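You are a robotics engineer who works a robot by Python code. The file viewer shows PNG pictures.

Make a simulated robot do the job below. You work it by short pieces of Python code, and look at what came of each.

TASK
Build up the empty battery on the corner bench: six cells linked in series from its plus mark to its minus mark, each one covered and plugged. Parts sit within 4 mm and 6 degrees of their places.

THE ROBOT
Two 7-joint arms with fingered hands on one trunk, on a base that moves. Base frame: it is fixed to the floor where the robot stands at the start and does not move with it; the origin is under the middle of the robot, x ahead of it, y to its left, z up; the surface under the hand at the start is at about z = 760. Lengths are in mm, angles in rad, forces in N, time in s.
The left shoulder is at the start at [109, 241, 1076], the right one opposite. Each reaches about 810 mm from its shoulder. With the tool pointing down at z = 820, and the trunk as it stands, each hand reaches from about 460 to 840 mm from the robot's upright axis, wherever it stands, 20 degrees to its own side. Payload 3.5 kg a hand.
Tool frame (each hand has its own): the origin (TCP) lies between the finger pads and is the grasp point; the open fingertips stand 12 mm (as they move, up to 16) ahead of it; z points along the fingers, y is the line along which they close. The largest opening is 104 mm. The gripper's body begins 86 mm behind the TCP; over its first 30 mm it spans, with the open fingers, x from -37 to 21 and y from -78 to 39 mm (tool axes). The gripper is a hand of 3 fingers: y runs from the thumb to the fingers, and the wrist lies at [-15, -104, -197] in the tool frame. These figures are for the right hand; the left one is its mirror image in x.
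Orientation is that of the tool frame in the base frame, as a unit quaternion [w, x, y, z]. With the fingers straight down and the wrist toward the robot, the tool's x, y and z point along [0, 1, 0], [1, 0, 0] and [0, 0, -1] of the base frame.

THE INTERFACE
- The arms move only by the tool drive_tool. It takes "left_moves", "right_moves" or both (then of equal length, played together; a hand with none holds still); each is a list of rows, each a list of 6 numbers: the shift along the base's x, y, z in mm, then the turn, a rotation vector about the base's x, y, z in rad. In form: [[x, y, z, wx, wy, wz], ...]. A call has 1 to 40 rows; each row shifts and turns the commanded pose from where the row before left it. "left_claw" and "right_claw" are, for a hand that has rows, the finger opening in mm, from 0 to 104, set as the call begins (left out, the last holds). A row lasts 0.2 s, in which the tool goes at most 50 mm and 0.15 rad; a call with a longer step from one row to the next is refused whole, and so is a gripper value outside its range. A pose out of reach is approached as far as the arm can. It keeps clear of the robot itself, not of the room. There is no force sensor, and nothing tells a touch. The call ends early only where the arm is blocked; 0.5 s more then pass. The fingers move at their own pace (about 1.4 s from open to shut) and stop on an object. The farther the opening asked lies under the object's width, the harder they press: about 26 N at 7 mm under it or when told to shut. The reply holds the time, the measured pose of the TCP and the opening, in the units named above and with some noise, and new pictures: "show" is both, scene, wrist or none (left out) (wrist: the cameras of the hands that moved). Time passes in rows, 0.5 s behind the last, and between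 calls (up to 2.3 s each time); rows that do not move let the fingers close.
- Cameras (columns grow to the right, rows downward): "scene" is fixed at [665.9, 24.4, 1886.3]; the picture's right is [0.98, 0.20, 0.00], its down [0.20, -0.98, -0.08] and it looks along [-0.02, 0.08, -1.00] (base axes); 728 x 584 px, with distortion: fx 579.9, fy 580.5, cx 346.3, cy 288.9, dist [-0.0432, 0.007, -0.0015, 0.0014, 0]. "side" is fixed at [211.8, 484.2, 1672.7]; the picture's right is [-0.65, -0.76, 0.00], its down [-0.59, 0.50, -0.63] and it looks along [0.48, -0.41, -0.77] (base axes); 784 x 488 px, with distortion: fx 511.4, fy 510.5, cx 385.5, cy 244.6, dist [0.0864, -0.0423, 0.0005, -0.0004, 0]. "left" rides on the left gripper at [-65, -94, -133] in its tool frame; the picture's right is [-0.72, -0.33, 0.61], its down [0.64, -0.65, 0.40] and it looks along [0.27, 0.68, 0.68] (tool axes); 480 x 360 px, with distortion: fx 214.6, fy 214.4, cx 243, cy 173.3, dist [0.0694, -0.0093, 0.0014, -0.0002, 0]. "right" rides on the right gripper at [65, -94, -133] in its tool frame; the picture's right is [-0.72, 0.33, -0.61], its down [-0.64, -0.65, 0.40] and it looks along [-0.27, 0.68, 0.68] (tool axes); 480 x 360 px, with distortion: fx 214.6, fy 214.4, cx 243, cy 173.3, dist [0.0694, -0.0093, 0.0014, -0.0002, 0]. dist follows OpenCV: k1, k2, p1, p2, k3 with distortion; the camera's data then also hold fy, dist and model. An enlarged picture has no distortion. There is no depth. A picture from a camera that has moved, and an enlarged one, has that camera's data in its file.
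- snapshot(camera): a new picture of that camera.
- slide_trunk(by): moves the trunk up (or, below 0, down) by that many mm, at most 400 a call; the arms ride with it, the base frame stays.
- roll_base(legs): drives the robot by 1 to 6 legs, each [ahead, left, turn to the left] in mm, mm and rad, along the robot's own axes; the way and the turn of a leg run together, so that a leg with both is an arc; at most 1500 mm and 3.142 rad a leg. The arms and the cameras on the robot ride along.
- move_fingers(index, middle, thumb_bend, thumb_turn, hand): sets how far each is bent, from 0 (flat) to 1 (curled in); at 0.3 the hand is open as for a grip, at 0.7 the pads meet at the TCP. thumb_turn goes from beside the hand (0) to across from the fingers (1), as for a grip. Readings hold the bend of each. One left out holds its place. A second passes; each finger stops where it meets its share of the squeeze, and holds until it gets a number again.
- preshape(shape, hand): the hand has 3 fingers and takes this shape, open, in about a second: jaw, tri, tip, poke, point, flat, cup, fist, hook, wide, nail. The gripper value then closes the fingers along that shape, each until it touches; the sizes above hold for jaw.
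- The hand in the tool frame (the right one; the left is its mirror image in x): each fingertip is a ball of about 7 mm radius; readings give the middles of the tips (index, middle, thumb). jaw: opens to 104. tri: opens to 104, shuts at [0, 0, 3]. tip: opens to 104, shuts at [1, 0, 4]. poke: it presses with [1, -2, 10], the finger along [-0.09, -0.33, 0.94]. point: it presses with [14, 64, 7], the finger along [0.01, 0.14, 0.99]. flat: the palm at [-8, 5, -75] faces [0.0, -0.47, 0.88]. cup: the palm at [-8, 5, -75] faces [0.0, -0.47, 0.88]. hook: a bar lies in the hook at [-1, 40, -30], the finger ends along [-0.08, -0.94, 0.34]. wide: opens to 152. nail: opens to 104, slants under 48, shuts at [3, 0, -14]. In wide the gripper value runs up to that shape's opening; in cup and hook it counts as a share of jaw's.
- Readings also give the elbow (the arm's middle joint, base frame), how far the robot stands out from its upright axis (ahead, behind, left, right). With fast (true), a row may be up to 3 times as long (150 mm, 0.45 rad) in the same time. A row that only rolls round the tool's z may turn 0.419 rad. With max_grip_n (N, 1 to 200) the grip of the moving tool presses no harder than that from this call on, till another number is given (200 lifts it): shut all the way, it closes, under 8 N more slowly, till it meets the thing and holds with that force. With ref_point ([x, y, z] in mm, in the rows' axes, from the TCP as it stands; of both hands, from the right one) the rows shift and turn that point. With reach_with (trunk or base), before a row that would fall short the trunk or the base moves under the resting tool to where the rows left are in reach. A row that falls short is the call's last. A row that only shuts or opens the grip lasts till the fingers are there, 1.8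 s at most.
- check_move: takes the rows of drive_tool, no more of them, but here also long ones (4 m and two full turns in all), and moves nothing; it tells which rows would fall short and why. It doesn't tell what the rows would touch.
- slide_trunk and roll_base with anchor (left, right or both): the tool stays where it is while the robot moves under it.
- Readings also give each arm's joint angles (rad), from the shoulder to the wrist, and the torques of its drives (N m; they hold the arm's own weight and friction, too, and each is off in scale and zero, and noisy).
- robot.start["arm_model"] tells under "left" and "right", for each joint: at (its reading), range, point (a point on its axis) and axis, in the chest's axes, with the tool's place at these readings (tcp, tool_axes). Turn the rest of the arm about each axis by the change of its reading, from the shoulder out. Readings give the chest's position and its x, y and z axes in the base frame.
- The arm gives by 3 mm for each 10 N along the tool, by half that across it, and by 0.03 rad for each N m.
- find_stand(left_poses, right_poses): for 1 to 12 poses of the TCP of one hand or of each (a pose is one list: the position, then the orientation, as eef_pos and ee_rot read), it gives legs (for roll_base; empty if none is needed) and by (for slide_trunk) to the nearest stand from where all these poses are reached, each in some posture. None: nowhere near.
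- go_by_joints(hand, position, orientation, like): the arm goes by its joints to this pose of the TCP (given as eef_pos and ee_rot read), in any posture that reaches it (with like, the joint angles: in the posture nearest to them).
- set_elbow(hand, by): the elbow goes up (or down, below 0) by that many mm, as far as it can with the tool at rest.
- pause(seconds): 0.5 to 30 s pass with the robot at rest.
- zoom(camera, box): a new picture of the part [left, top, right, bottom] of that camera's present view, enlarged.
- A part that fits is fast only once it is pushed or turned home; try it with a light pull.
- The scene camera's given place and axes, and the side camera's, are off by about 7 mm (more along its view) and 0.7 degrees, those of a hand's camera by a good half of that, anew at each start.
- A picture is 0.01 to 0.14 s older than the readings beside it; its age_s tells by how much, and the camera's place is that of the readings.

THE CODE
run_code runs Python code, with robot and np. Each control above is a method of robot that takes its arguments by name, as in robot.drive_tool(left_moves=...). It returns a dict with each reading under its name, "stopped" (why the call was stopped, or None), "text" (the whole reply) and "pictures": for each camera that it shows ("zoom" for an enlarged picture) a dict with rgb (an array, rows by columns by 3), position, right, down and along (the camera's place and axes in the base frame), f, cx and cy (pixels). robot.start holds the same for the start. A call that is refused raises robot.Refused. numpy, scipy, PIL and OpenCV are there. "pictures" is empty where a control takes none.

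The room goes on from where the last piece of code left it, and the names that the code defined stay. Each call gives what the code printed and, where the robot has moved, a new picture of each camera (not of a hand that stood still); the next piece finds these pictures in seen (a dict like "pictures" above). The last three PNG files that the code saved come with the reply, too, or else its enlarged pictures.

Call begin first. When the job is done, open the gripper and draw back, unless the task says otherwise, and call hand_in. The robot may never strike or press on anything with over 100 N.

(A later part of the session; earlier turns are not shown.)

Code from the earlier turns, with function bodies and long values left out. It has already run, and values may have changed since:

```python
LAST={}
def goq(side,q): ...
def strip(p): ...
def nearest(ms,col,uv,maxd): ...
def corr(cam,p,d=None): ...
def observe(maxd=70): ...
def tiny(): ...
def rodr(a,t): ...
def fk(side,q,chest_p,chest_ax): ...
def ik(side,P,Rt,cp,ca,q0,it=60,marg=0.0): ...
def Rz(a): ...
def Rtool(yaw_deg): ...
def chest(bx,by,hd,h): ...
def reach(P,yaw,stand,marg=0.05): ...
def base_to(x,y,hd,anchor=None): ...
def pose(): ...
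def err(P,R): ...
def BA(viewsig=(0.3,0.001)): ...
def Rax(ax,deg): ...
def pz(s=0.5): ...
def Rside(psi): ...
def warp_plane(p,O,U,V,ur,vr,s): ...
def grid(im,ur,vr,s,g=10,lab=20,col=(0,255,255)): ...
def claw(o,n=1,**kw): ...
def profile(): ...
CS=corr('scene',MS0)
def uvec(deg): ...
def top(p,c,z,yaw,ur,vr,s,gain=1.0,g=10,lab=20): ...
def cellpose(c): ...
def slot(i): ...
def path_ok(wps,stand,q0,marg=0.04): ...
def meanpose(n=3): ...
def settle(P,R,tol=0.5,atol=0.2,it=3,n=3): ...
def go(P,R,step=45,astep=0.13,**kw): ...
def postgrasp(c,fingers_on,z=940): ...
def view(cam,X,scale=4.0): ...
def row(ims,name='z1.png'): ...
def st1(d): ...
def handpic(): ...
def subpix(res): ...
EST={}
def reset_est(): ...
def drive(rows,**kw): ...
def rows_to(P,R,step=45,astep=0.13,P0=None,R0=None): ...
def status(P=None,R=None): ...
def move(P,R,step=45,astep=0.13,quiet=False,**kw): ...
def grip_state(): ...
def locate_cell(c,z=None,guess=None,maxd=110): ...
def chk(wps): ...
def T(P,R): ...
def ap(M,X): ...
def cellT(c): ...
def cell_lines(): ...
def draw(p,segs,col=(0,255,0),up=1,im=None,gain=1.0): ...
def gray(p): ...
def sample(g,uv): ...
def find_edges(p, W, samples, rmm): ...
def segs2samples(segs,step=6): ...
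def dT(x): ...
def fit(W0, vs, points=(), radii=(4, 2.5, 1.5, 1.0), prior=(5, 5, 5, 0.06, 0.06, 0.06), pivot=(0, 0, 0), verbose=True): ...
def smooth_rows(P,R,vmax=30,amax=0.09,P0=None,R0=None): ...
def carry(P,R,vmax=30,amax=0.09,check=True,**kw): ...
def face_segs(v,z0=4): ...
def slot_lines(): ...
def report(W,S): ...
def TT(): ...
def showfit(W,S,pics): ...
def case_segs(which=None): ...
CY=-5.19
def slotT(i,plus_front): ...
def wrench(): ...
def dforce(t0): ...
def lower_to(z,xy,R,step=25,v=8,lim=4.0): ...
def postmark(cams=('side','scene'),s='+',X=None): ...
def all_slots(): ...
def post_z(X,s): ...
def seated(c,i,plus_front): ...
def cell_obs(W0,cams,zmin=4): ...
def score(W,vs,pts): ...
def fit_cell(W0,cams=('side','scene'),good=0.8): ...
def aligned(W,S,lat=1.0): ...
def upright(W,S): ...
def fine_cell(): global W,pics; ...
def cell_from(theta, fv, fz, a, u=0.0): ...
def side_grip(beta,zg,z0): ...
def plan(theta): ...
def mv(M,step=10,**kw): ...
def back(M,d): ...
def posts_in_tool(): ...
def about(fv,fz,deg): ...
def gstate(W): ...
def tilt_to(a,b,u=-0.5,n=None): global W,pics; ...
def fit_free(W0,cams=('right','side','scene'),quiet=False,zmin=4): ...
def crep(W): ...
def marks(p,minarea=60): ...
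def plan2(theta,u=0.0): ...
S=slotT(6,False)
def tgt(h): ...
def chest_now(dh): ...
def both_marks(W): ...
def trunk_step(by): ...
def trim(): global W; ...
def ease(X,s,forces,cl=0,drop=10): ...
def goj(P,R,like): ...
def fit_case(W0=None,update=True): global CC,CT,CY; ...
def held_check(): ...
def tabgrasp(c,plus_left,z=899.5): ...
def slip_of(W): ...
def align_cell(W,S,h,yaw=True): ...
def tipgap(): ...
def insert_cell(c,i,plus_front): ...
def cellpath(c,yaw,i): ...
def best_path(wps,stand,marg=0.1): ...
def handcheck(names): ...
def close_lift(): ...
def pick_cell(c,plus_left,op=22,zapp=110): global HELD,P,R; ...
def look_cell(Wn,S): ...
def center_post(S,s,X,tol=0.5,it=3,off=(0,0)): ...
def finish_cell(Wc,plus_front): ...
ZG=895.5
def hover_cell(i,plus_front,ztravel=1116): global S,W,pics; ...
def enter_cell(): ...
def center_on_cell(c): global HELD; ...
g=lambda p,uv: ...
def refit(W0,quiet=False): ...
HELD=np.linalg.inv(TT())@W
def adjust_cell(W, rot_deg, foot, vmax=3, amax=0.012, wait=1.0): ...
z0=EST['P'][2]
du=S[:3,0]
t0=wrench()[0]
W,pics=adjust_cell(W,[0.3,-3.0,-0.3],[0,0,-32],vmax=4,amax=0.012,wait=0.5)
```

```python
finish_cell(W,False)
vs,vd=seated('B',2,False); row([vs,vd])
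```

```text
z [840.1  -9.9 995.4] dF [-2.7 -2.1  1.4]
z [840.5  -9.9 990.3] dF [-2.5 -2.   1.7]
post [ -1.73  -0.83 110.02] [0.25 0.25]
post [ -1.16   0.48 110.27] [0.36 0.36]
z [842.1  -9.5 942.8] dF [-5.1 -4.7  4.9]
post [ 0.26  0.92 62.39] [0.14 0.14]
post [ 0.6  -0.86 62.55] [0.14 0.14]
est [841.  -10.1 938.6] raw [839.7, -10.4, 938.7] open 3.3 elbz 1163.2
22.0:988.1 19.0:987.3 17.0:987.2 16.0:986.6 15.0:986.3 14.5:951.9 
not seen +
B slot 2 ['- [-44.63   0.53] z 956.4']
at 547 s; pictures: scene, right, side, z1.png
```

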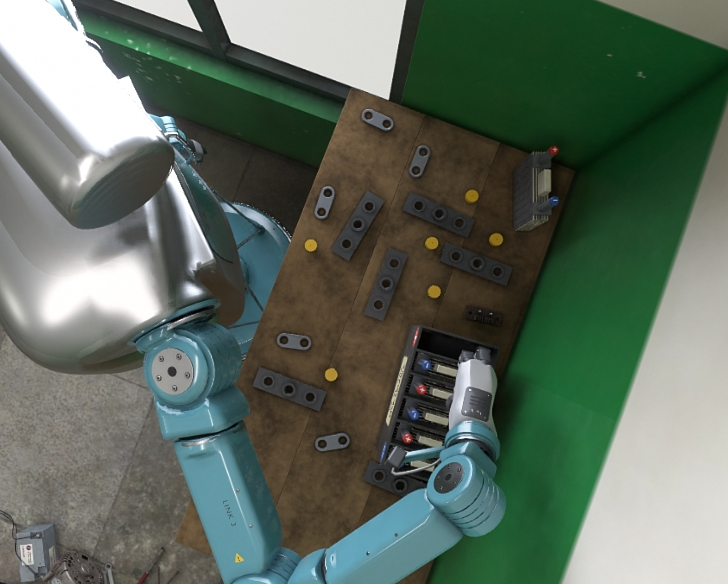

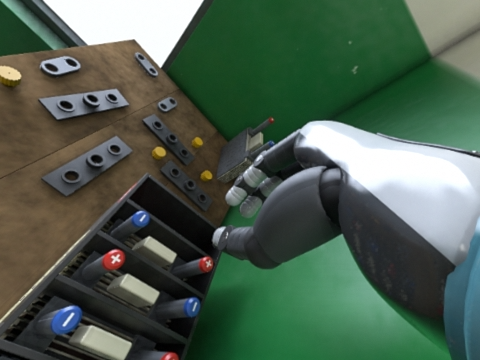

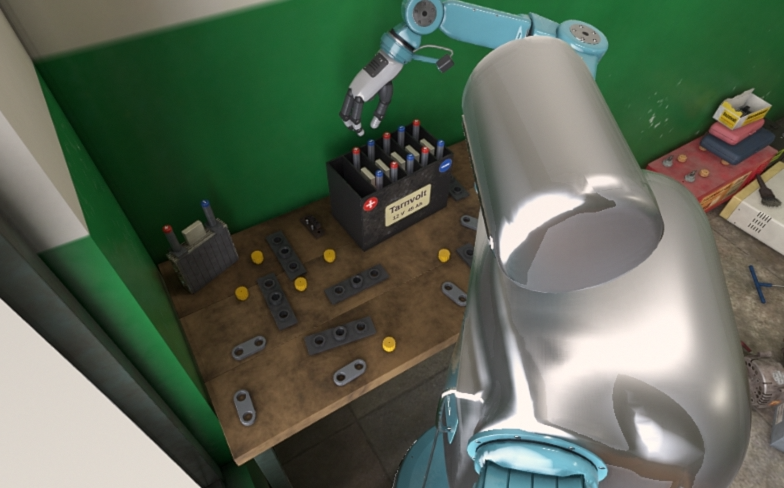

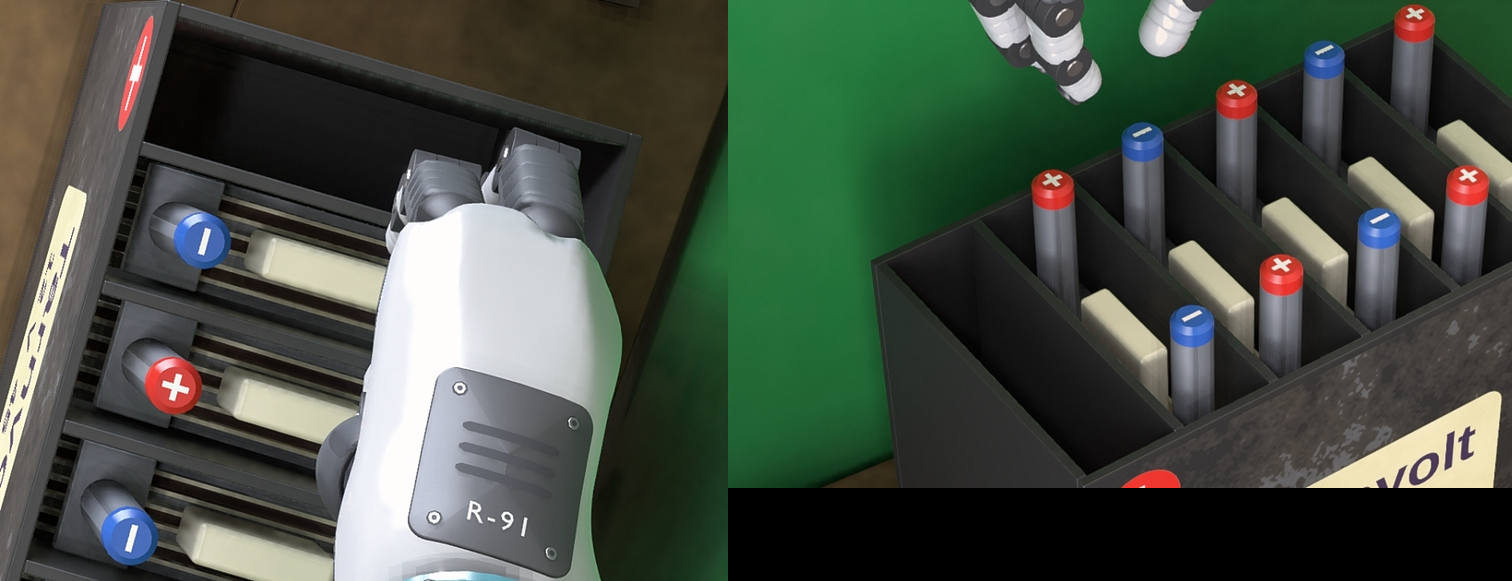

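```python
v=locate_cell('C')
P,R=tabgrasp('C',True,ZG)
print(P, chk([(P+[0,0,130],R),(P,R),(P+[0,0,50],R),(np.array([830,250,945.]),Rtool(45)),(np.array([697,130,945.]),Rtool(84.75)),(np.array([697,5,945.]),Rtool(84.75)),(np.array([697,5,895.]),Rtool(84.75)),(np.array([697,5,1100.]),Rtool(84.75)),(np.array([849,27,1100.]),Rtool(84.75))]))
pick_cell('C',True,zapp=130)
Wc=held_check()
```

```text
C [956.27 342.43 948.  ] 99.58200340183394 span 86.3
15 right hand would fall short: row 9, 10, 11, 12, 13 (row 9: joint 4 at its end (1 is at the shoulder); short by 9.0 mm and 0.035 rad; another posture of the arm reaches the last pose; with reach_with the robot looks for a place from which the rows are in reach)
[956.07 343.62 895.5 ] False
est [ 956.7  345.  1025.9] err [ 0.1 -1.3 -0.4] [-0.16 -0.02  0.11] raw [956.7, 345.6, 1026.1] open 21.5 elbz 1211.7
est [956.6 343.7 895.3] err [0.3 0.1 0.2] [ 0.1   0.   -0.02] raw [956.1, 343.5, 894.9] open 21.5 elbz 1150.8
  fit ('right',) score 1.00 pt 0.3 n 1 tab in tool [-1.6 -0.9  2.6] vs scene [-0.5 -0.4  0.7]
tipgap 20.950000000000003
load [ 1.4  1.2 10.2]
est [956.4 343.7 913.1] raw [956.4, 343.7, 913.1] open 3.9 elbz 1161.2
open 3.9 [0.69, 0.68, 0.67, 1.0] [[4.8, 9.7, 4.3], [-10.8, 9.4, 4.8], [0.4, -11.4, 2.4]] tq [18.43, 1.02, 7.78, -1.79, -1.71, 0.61, 0.08]
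  fit ('right',) score 1.00 pt 0.3 n 1 slip -0.4 tilt [ 0.46 -0.05]
at 561 s; pictures: scene, right, side, 1732_zoom.png, 1740_zoom.png, 1742_zoom.png
```

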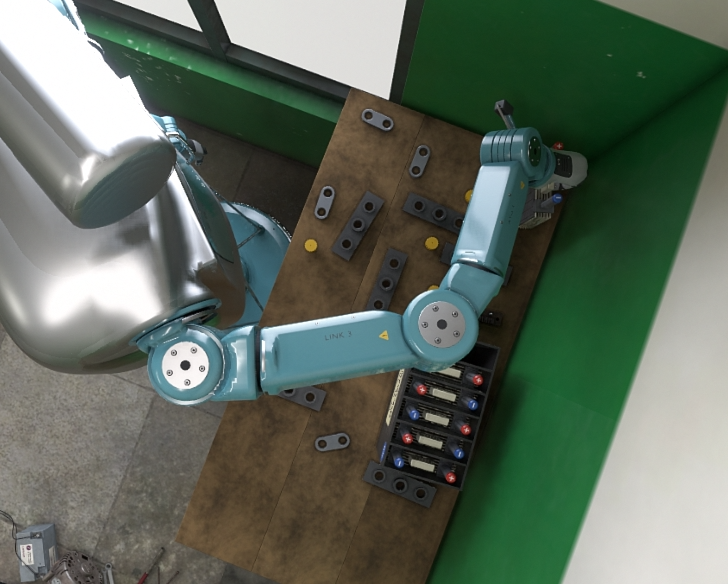

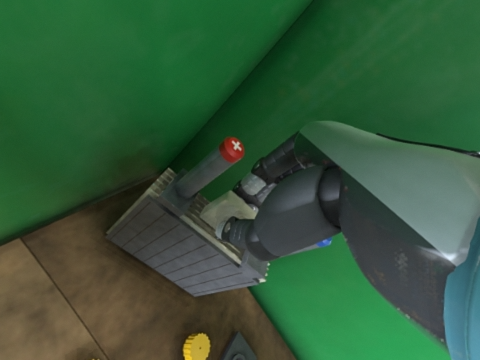

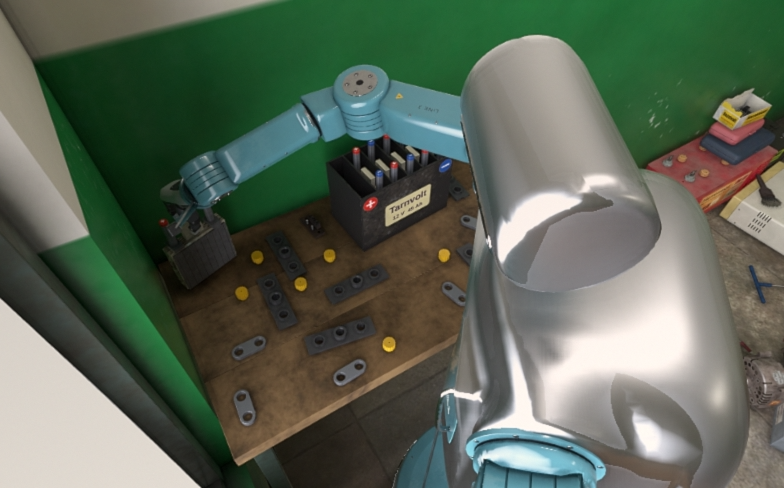

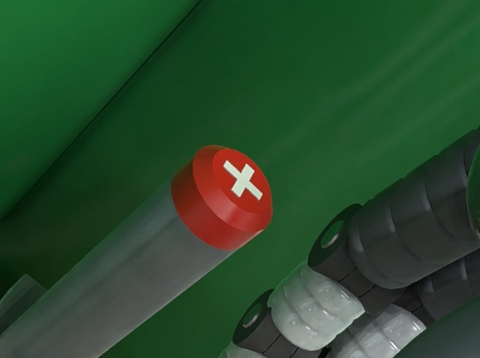

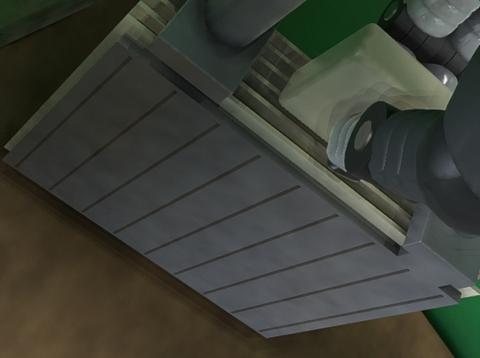

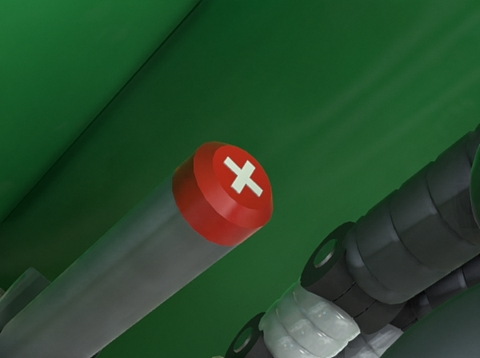

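```python
tiny()
RP=Rax([1,0,0],-4)
carry(np.r_[EST['P'][:2],945],EST['R'],vmax=6); Wc=held_check()
carry([900,270,945],Rtool(32)@RP,vmax=5,amax=0.02); Wc=held_check(); grip_state()
```

```text
est [956.9 343.7 944.5] err [-0.5  0.   0.5] [0. 0. 0.] raw [957.2, 343.7, 944.2] open 3.9 elbz 1177.9
  fit ('right',) score 1.00 pt 0.3 n 1 slip 1.3 tilt [ 0.18 -0.4 ]
est [899.9 270.8 945.9] err [ 0.1 -0.8 -0.9] [-0.   -0.08  0.14] raw [899.9, 271.2, 946.3] open 2.2 elbz 1182.3
  fit ('right',) score 0.99 pt 0.3 n 1 slip 4.2 tilt [-1.04  1.78]
open 2.2 [0.68, 0.69, 0.67, 1.0] [[5.0, 8.5, 4.8], [-12.9, 7.6, 3.3], [0.4, -11.4, 2.4]] tq [14.98, 1.15, 10.15, -1.31, -1.46, 1.21, 0.03]
at 568 s; pictures: scene, right, side, tiny.png
```

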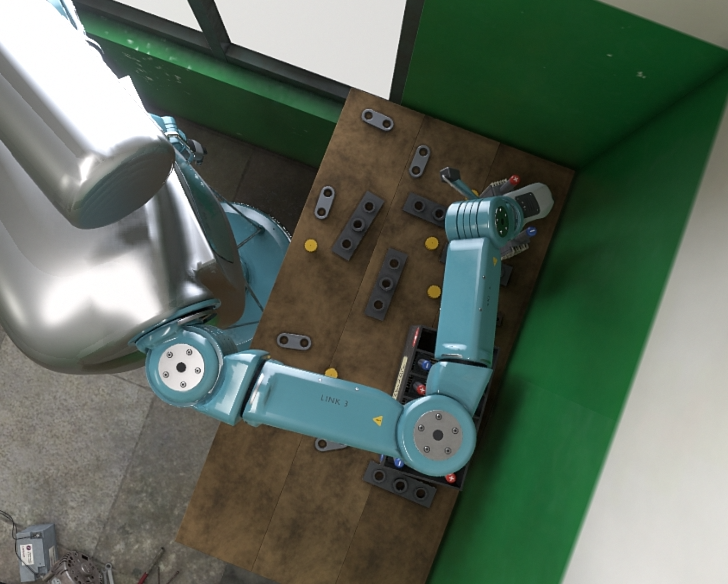

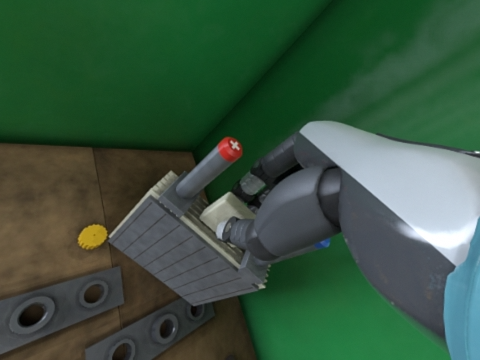

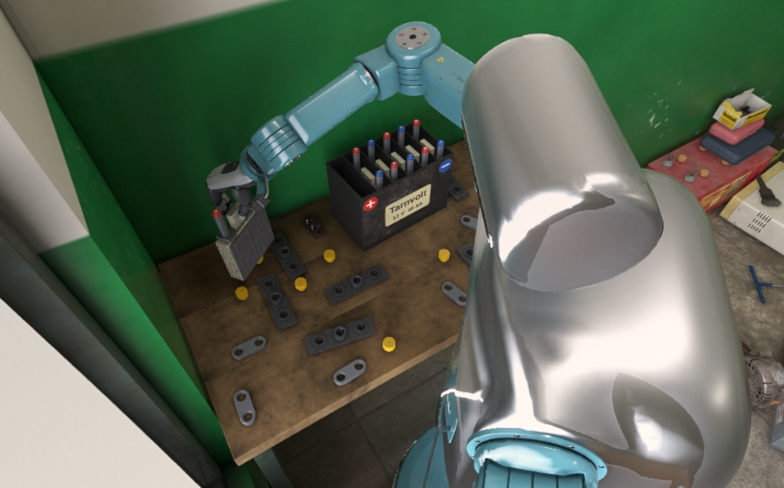

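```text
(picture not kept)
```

```python
tiny()
for yw in (75,65,55,45,35):
    Rw=Rtool(yw)@RP
    ok=chk([(np.array([715,135,950.]),Rw),(np.array([692,-5,945.]),Rw),(np.array([692,-5,895.]),Rw),(np.array([692,-5,1000.]),Rw)])
    if ok: break
print(yw,ok)
if ok:
    carry([715,135,950.],Rw,vmax=28,amax=0.08,check=False); carry([692,-5,935.],Rw,vmax=24,check=False); Wc=held_check(); print(Wc[:3,3]); grip_state()
```

```text
5 right hand would fall short: row 2, 3, 4, 5 (row 2: joint 4 at its end (1 is at the shoulder); short by 12.0 mm and 0.035 rad; the last pose is in reach with the trunk moved by 100.0 mm; with reach_with the robot looks for a place from which the rows are in reach)
5 right hand would fall short: row 2, 3, 4, 5 (row 2: joint 4 at its end (1 is at the shoulder); short by 35.0 mm and 0.087 rad; the last pose is in reach with the trunk moved by 150.0 mm; with reach_with the robot looks for a place from which the rows are in reach)
5 right hand would fall short: row 2, 3, 4, 5 (row 2: joint 4 at its end (1 is at the shoulder); short by 46.0 mm and 0.087 rad; the last pose is in reach with the trunk moved by -200.0 mm; with reach_with the robot looks for a place from which the rows are in reach)
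5 right hand would fall short: row 2, 3, 4, 5 (row 2: joint 4 at its end (1 is at the shoulder); short by 53.0 mm and 0.052 rad; the last pose is in reach with the trunk moved by -200.0 mm; with reach_with the robot looks for a place from which the rows are in reach)
5 right hand would fall short: row 2, 3, 4, 5 (row 2: joint 4 at its end (1 is at the shoulder); short by 56.0 mm and 0.017 rad; the last pose is in reach with the trunk moved by -200.0 mm; with reach_with the robot looks for a place from which the rows are in reach)
35 False
at 568 s; pictures: scene, side, tiny.png
```

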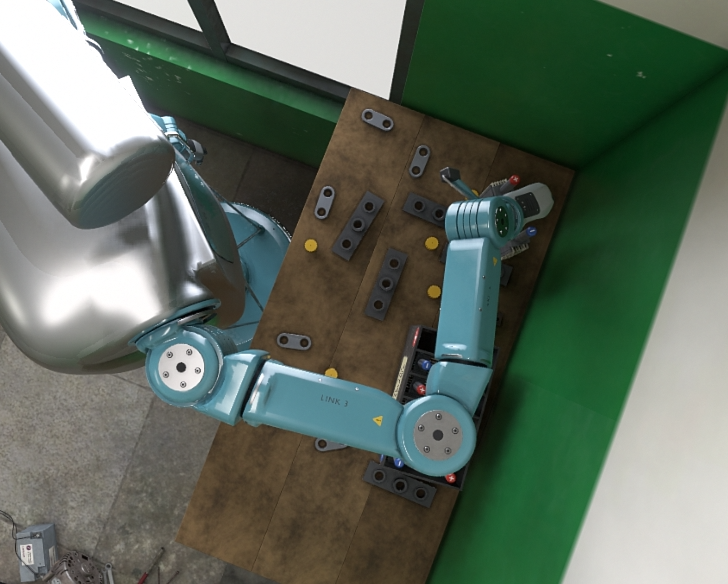

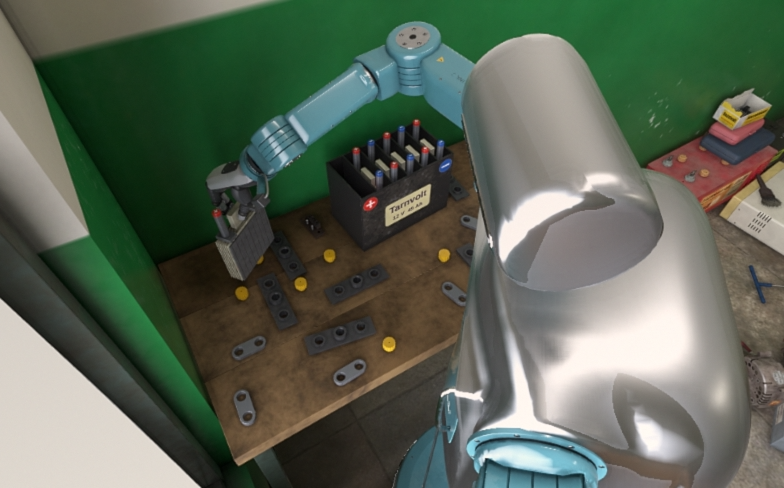

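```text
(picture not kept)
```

```python
im=top(CS,(860,150),770,0,(-170,170),(-150,150),3,gain=1.5,g=10,lab=50); row([im])
```

```text
at 568 s; pictures: z1.png
```

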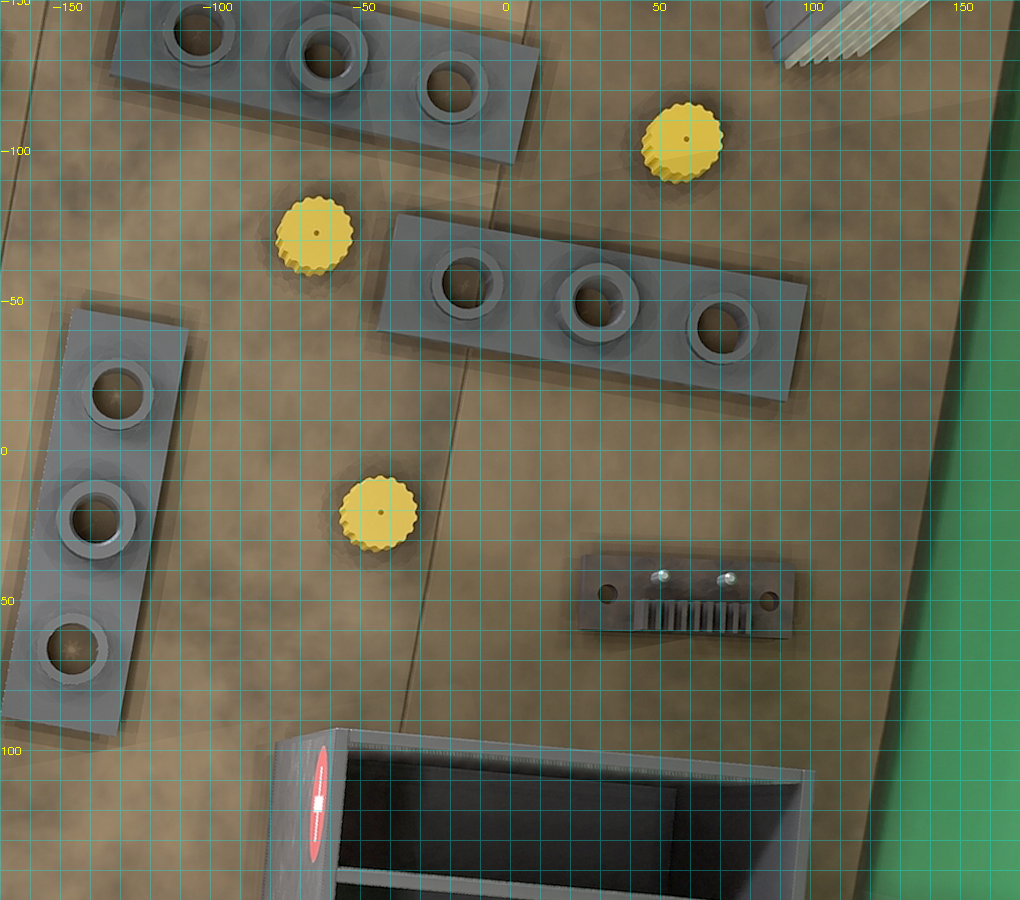

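```python
tiny()
HELD0=HELD.copy(); HELD=np.linalg.inv(TT())@Wc
SPOT=T([903,145,761],Rz(np.radians(CY+180)))
print(slotT(1,True)[:3,:3].round(2), SPOT[:3,:3].round(2))
Rw=Rtool(90+CY)@RP
foot_off=(Rw@HELD[:3,3]); print(foot_off)
Pw=np.r_[SPOT[:2,3]-foot_off[:2],936]
ok=chk([(Pw,Rw),(Pw-[0,0,42],Rw),(Pw+[0,0,170],Rw),(np.array([849,27,1100.]),Rw),(np.array([849,27,935.]),Rw)])
if ok:
    carry(Pw,Rw,vmax=20,amax=0.09,check=False); Wc=held_check(); grip_state()
    print(ap(Wc,[[0,0,0],[-63,-16,0],[-63,16,0],[63,-16,0],[63,16,0]]).round(1),'tips',ap(np.linalg.inv(Wc)@TT(),np.array(LAST['right_fingertips'])).round(1).tolist())
```

```text
[[-1.   -0.09  0.  ]
 [ 0.09 -1.    0.  ]
 [ 0.    0.    1.  ]] [[-1.   -0.09  0.  ]
 [ 0.09 -1.    0.  ]
 [ 0.    0.    1.  ]]
[   4.03   -7.49 -137.89]
8 every row is in reach
est [898.9 152.3 934.8] err [0.1 0.2 1.2] [-0.02 -0.13  0.1 ] raw [898.8, 152.2, 934.3] open 3.0 elbz 1171.6
  fit ('right',) score 0.92 pt 0.5 n 1 slip -1.4 tilt [0.46 0.43]
open 3.0 [0.69, 0.68, 0.66, 1.0] [[2.8, 8.4, 3.4], [-12.1, 8.2, 4.9], [-2.0, -12.5, 3.1]] tq [12.36, 1.46, 10.2, 0.1, 0.91, 2.04, 0.09]
[[900.7 148.4 798.2]
 [965.4 154.7 797.6]
 [960.6 123.1 797.8]
 [840.9 173.8 798.6]
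 [836.1 142.1 798.8]] tips [[6.8, -11.0, 133.9], [-8.1, -11.7, 132.4], [0.8, 9.6, 132.6]]
at 572 s; pictures: scene, right, side, tiny.png
```

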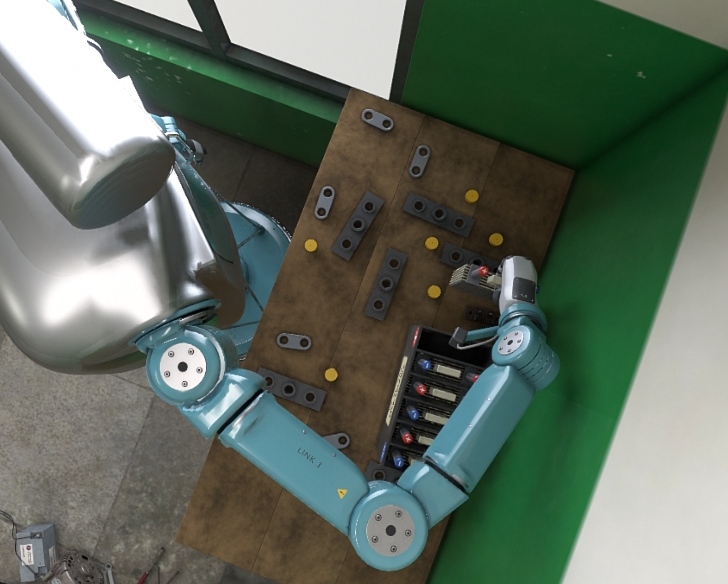

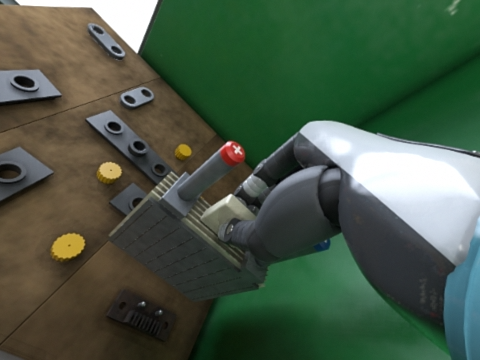

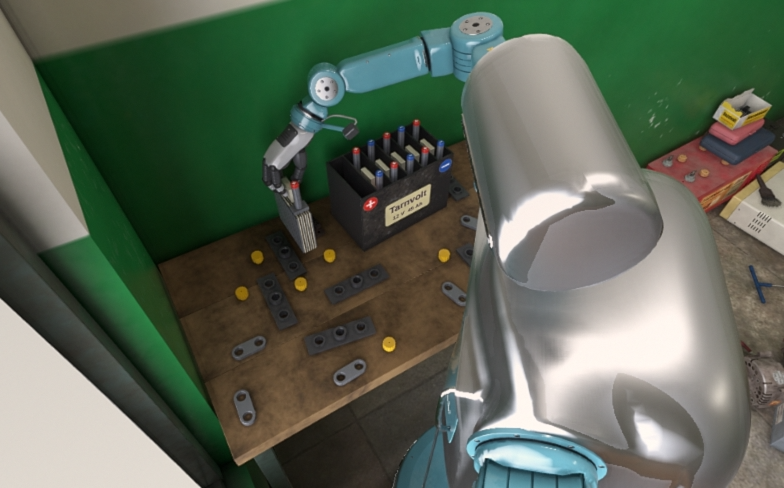

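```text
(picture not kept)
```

```python
tiny()
HELD=np.linalg.inv(TT())@Wc
SI=1; NEAR=('+',43); S=slotT(1,True)
G=S@T([0,0,10],np.eye(3))@np.linalg.inv(HELD)
Rg=Rz(np.radians(5))@EST['R']
# keep the present tilt of the hand, only yaw it
D=np.linalg.inv(S)@Wc; a=np.arctan2(D[1,0],D[0,0]); Rg=Rz(-a)@EST['R']; Pg=ap(S,[0,0,9])-Rg@HELD[:3,3]; print(Pg,np.degrees(a))
carry(np.r_[EST['P'][:2]+[-10,-15],Pg[2]+8],Rg,vmax=25); Wc=held_check()
if slip_of(Wc)<4:
    carry(Pg+[0,0,slip_of(Wc)+2],Rg,vmax=20); pz(0.6)
    W,pics=refit(TT()@np.linalg.inv(TT())@T(TT()[:3,3],TT()[:3,:3])@HELD); print('slip',slip_of(W)); showfit(W,S,pics); grip_state()
```

```text
[ 846.79   31.14 1076.02] -3.43922766666329
est [ 890.5  137.8 1083.4] err [-1.6 -0.5  0.6] [-0.   -0.04  0.11] raw [891.2, 138.0, 1083.1] open 3.0 elbz 1210.7
  fit ('right',) score 0.95 pt 0.4 n 1 slip 2.3 tilt [0.59 0.89]
est [ 845.5   31.3 1081.5] err [ 1.3 -0.2 -1.1] [-0.   -0.03 -0.21] raw [844.9, 31.4, 1082.0] open 3.2 elbz 1183.8
score 1.00 1.8 cell in slot frame: bottom [ 1.47  0.51 10.07] top [ -0.66  -0.65 197.06] rot [ 0.35 -0.66  1.31]
   corners [[-60.1, -16.9, 9.3], [-60.9, 15.1, 9.5], [63.8, -14.1, 10.7], [63.1, 17.9, 10.9]] tips [[6.9, -11.8, 138.2], [-7.9, -13.0, 137.3], [1.3, 8.8, 137.0]]
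slip 4.332348086379568
open 3.2 [0.69, 0.68, 0.66, 1.0] [[2.8, 8.4, 3.4], [-12.0, 8.9, 4.5], [-2.0, -12.5, 3.1]] tq [7.39, -2.62, 9.09, -1.83, 1.35, 2.08, 0.07]
at 577 s; pictures: scene, right, side, tiny.png, z1.png
```

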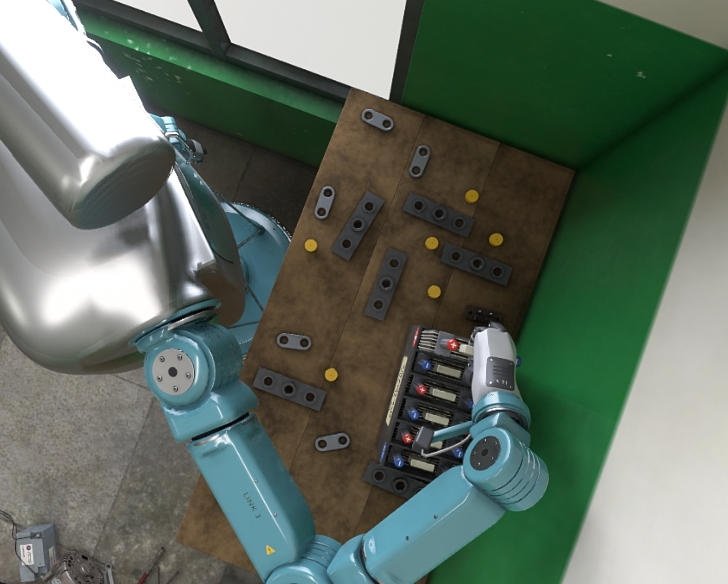

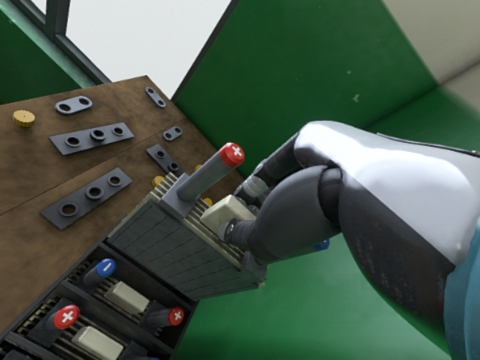

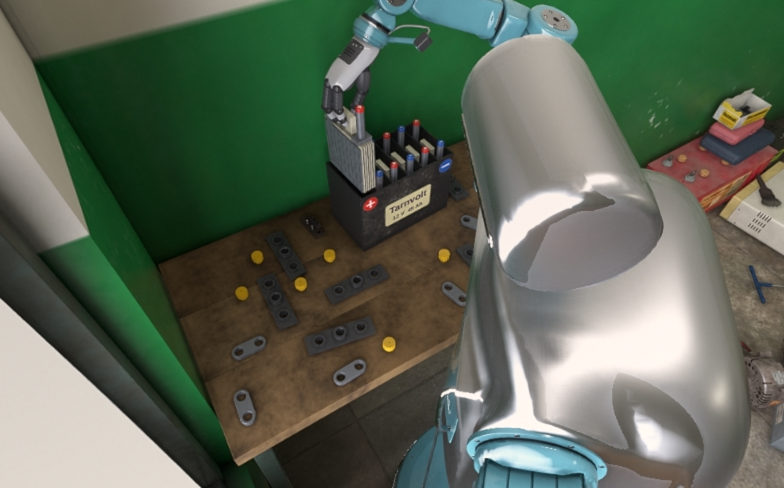

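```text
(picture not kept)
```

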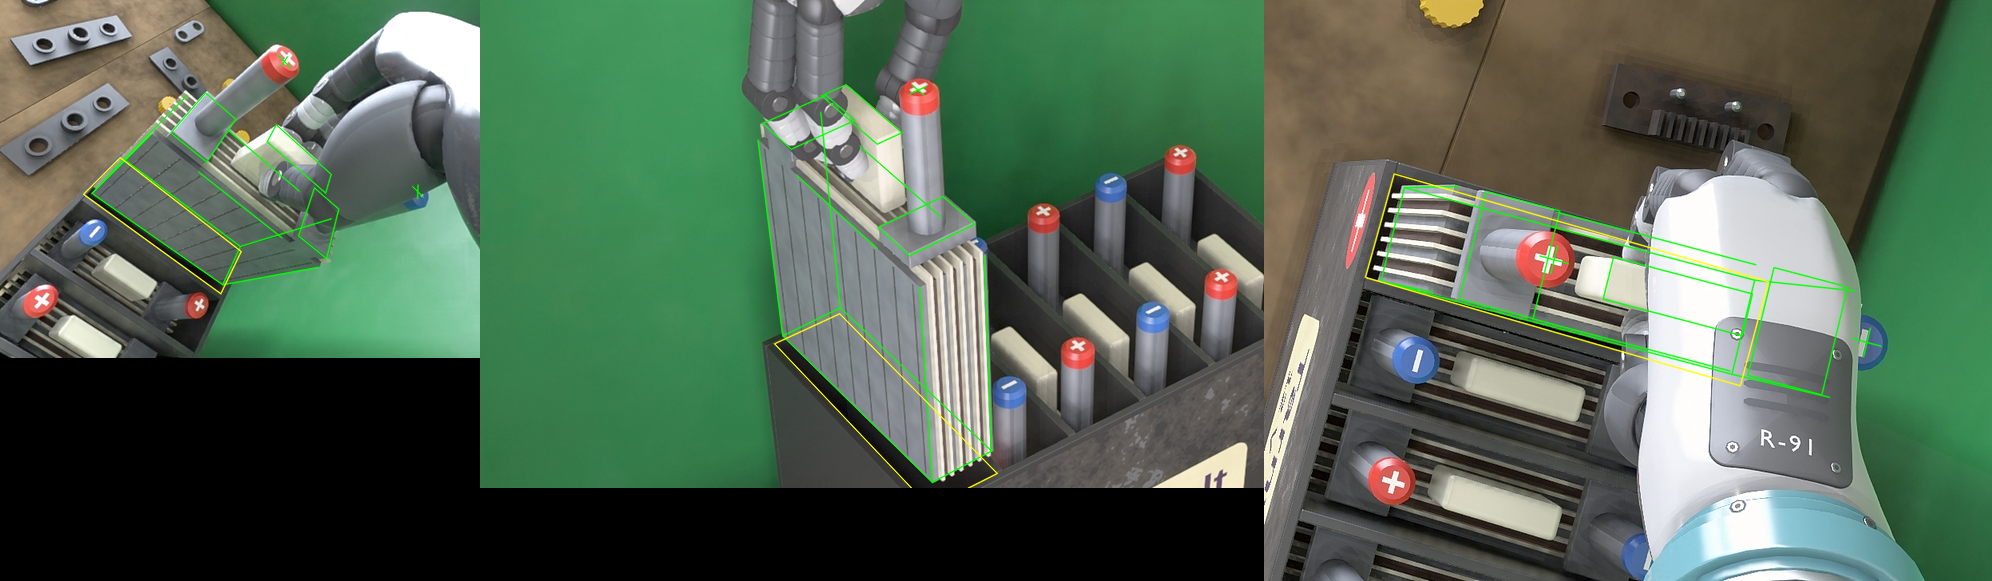

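```python
tiny()
W,pics=adjust_cell(W,[0,0,-1.3],[0,0,3.0],vmax=4,amax=0.015,wait=0.5); showfit(W,S,pics)
D=np.linalg.inv(S)@W
if abs(D[1,3])+62*abs(D[1,0])<1.6 and abs(D[0,3])<1.5:
    Wc=enter_cell(); finish_cell(Wc,True); vs,vd=seated('C',1,True); row([vs,vd],'z2.png')
```

```text
est [ 847.4   31.  1074.3] err [-0.3  0.8  0.1] [-0.11  0.09 -0.11] raw [847.7, 30.1, 1074.2] open 3.4 elbz 1180.7
score 0.96 1.7 cell in slot frame: bottom [5.33 1.05 2.32] top [ -0.43  -1.6  189.21] rot [ 0.88 -1.73 -4.73]
   corners [[-57.7, -9.8, 0.2], [-55.1, 22.1, 0.8], [65.8, -20.0, 3.9], [68.4, 11.9, 4.4]] tips [[7.8, -11.1, 138.6], [-8.9, -12.0, 139.2], [0.6, 9.4, 137.5]]
slip 5.1 [[5.7, 9.2, 3.7], [-11.0, 8.1, 3.5], [1.1, -12.0, 3.1]]
at 578 s; pictures: scene, right, side, tiny.png, z1.png
```

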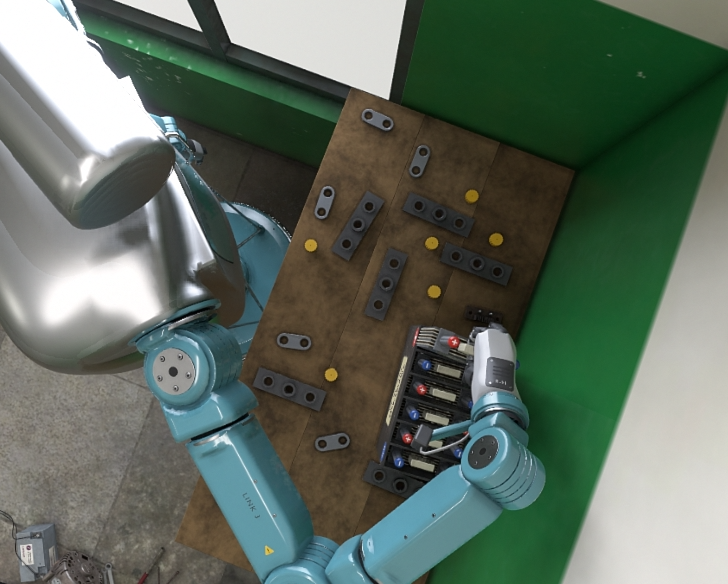

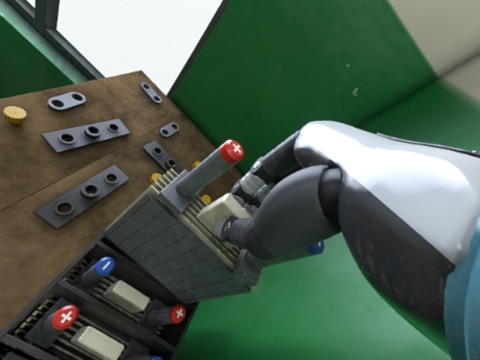

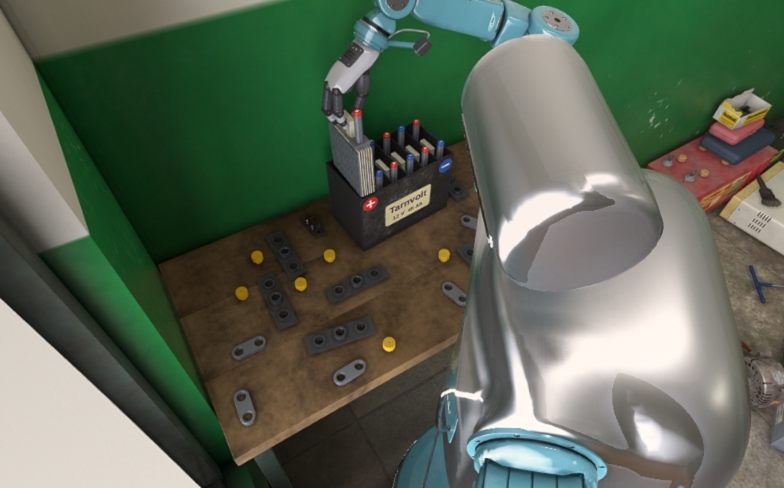

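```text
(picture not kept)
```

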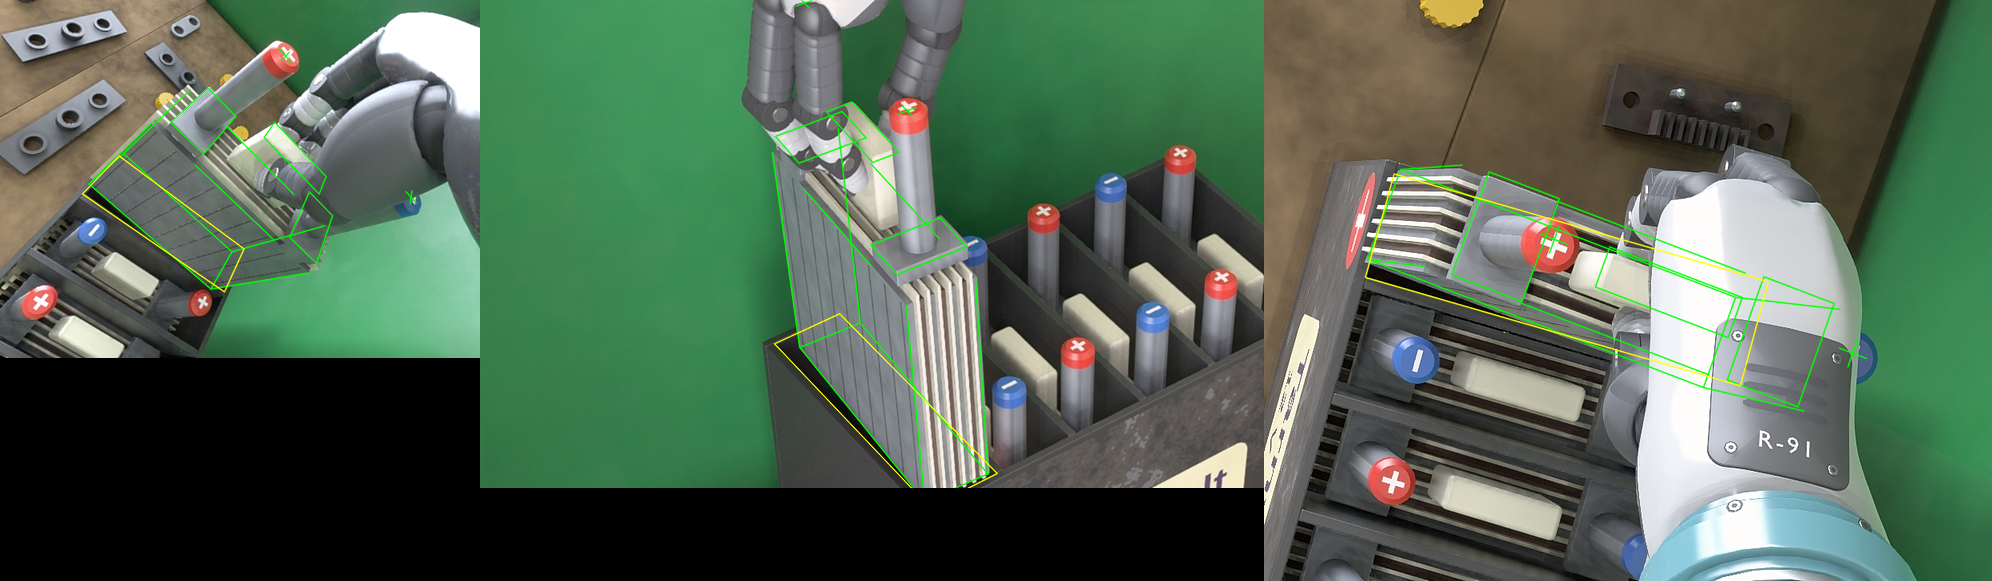

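```python
t0=wrench()[0]; pz(0.5); W,pics=refit(W); showfit(W,S,pics); grip_state(); print(slip_of(W),dforce(t0).round(1))
```

```text
score 0.92 1.6 cell in slot frame: bottom [4.36 0.55 2.41] top [ -0.4   -1.51 189.34] rot [ 0.73 -1.41 -8.08]
   corners [[-59.3, -6.6, 0.7], [-54.8, 25.1, 1.2], [63.5, -24.0, 3.6], [68.0, 7.7, 4.1]] tips [[7.3, -10.8, 137.8], [-8.5, -10.6, 139.1], [0.3, 9.5, 137.5]]
open 3.3 [0.68, 0.7, 0.67, 1.0] [[4.3, 9.2, 4.4], [-11.2, 6.2, 3.2], [1.1, -12.0, 3.1]] tq [7.33, -1.95, 9.16, -1.49, 1.38, 2.05, 0.07]
4.935589370367211 [-0.3  0.  -0.1]
at 579 s; pictures: scene, side, z1.png
```

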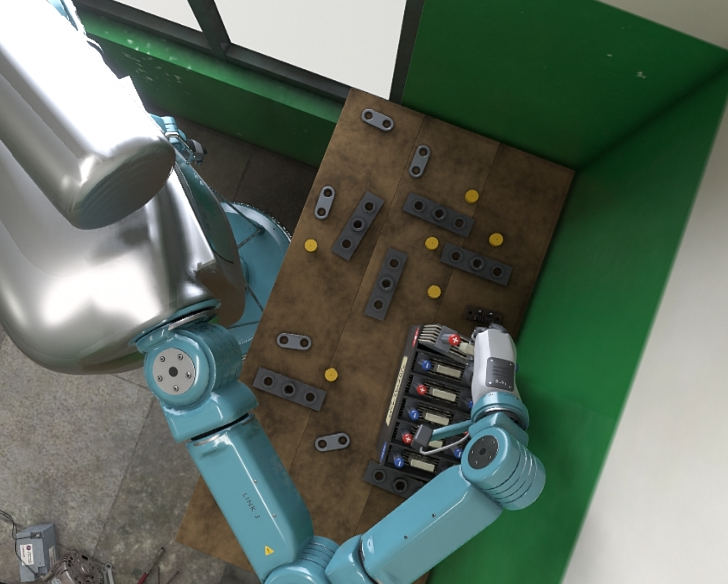

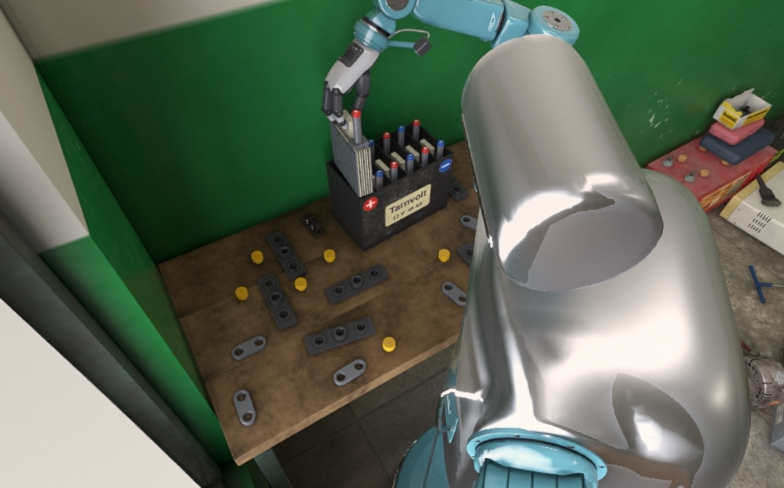

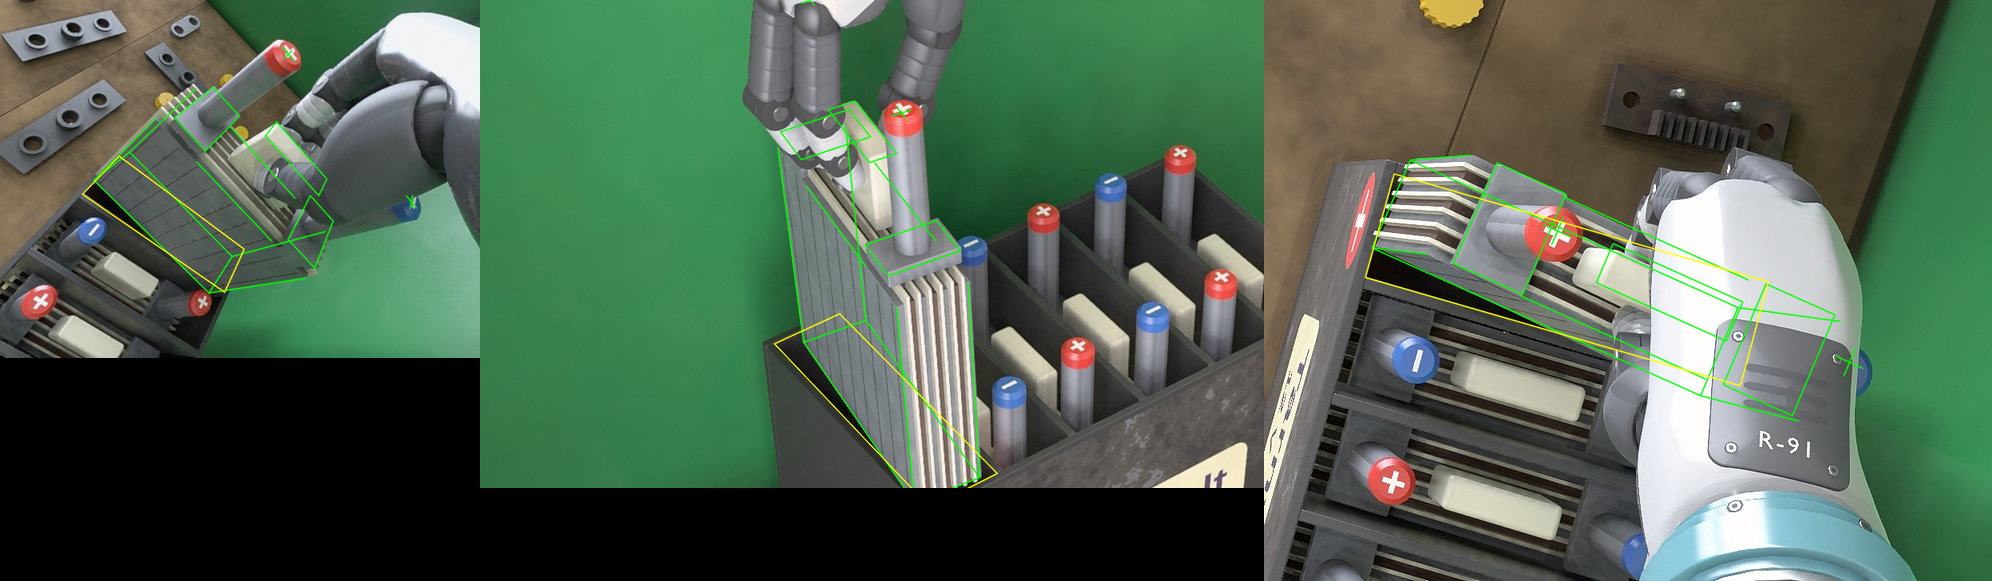

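```python
t0=wrench()[0]
drive([[0,0,-2.2,0,0,0]]*2); print(dforce(t0).round(1)); 
W,pics=refit(W); showfit(W,S,pics); grip_state(); print(slip_of(W)); status()
```

```text
[ 0.4 -0.3 -0.7]
score 0.87 2.4 cell in slot frame: bottom [ 3.33 -0.69 -1.73] top [  0.28  -2.14 185.24] rot [ 0.43 -0.94  1.53]
   corners [[-58.2, -18.3, -2.9], [-59.1, 13.7, -2.6], [65.7, -15.0, -0.8], [64.9, 16.9, -0.6]] tips [[5.1, -10.8, 137.2], [-12.3, -11.1, 136.5], [-0.7, 10.6, 138.0]]
open 3.1 [0.7, 0.68, 0.67, 1.0] [[4.6, 9.3, 4.2], [-12.8, 9.3, 5.2], [-0.9, -12.0, 1.8]] tq [7.01, -1.66, 9.02, -1.56, 1.29, 2.2, 0.04]
4.1789837866523385
est [ 847.7   30.6 1069.4] raw [848.2, 29.9, 1068.5] open 3.1 elbz 1180.8
at 580 s; pictures: scene, right, side, z1.png
```

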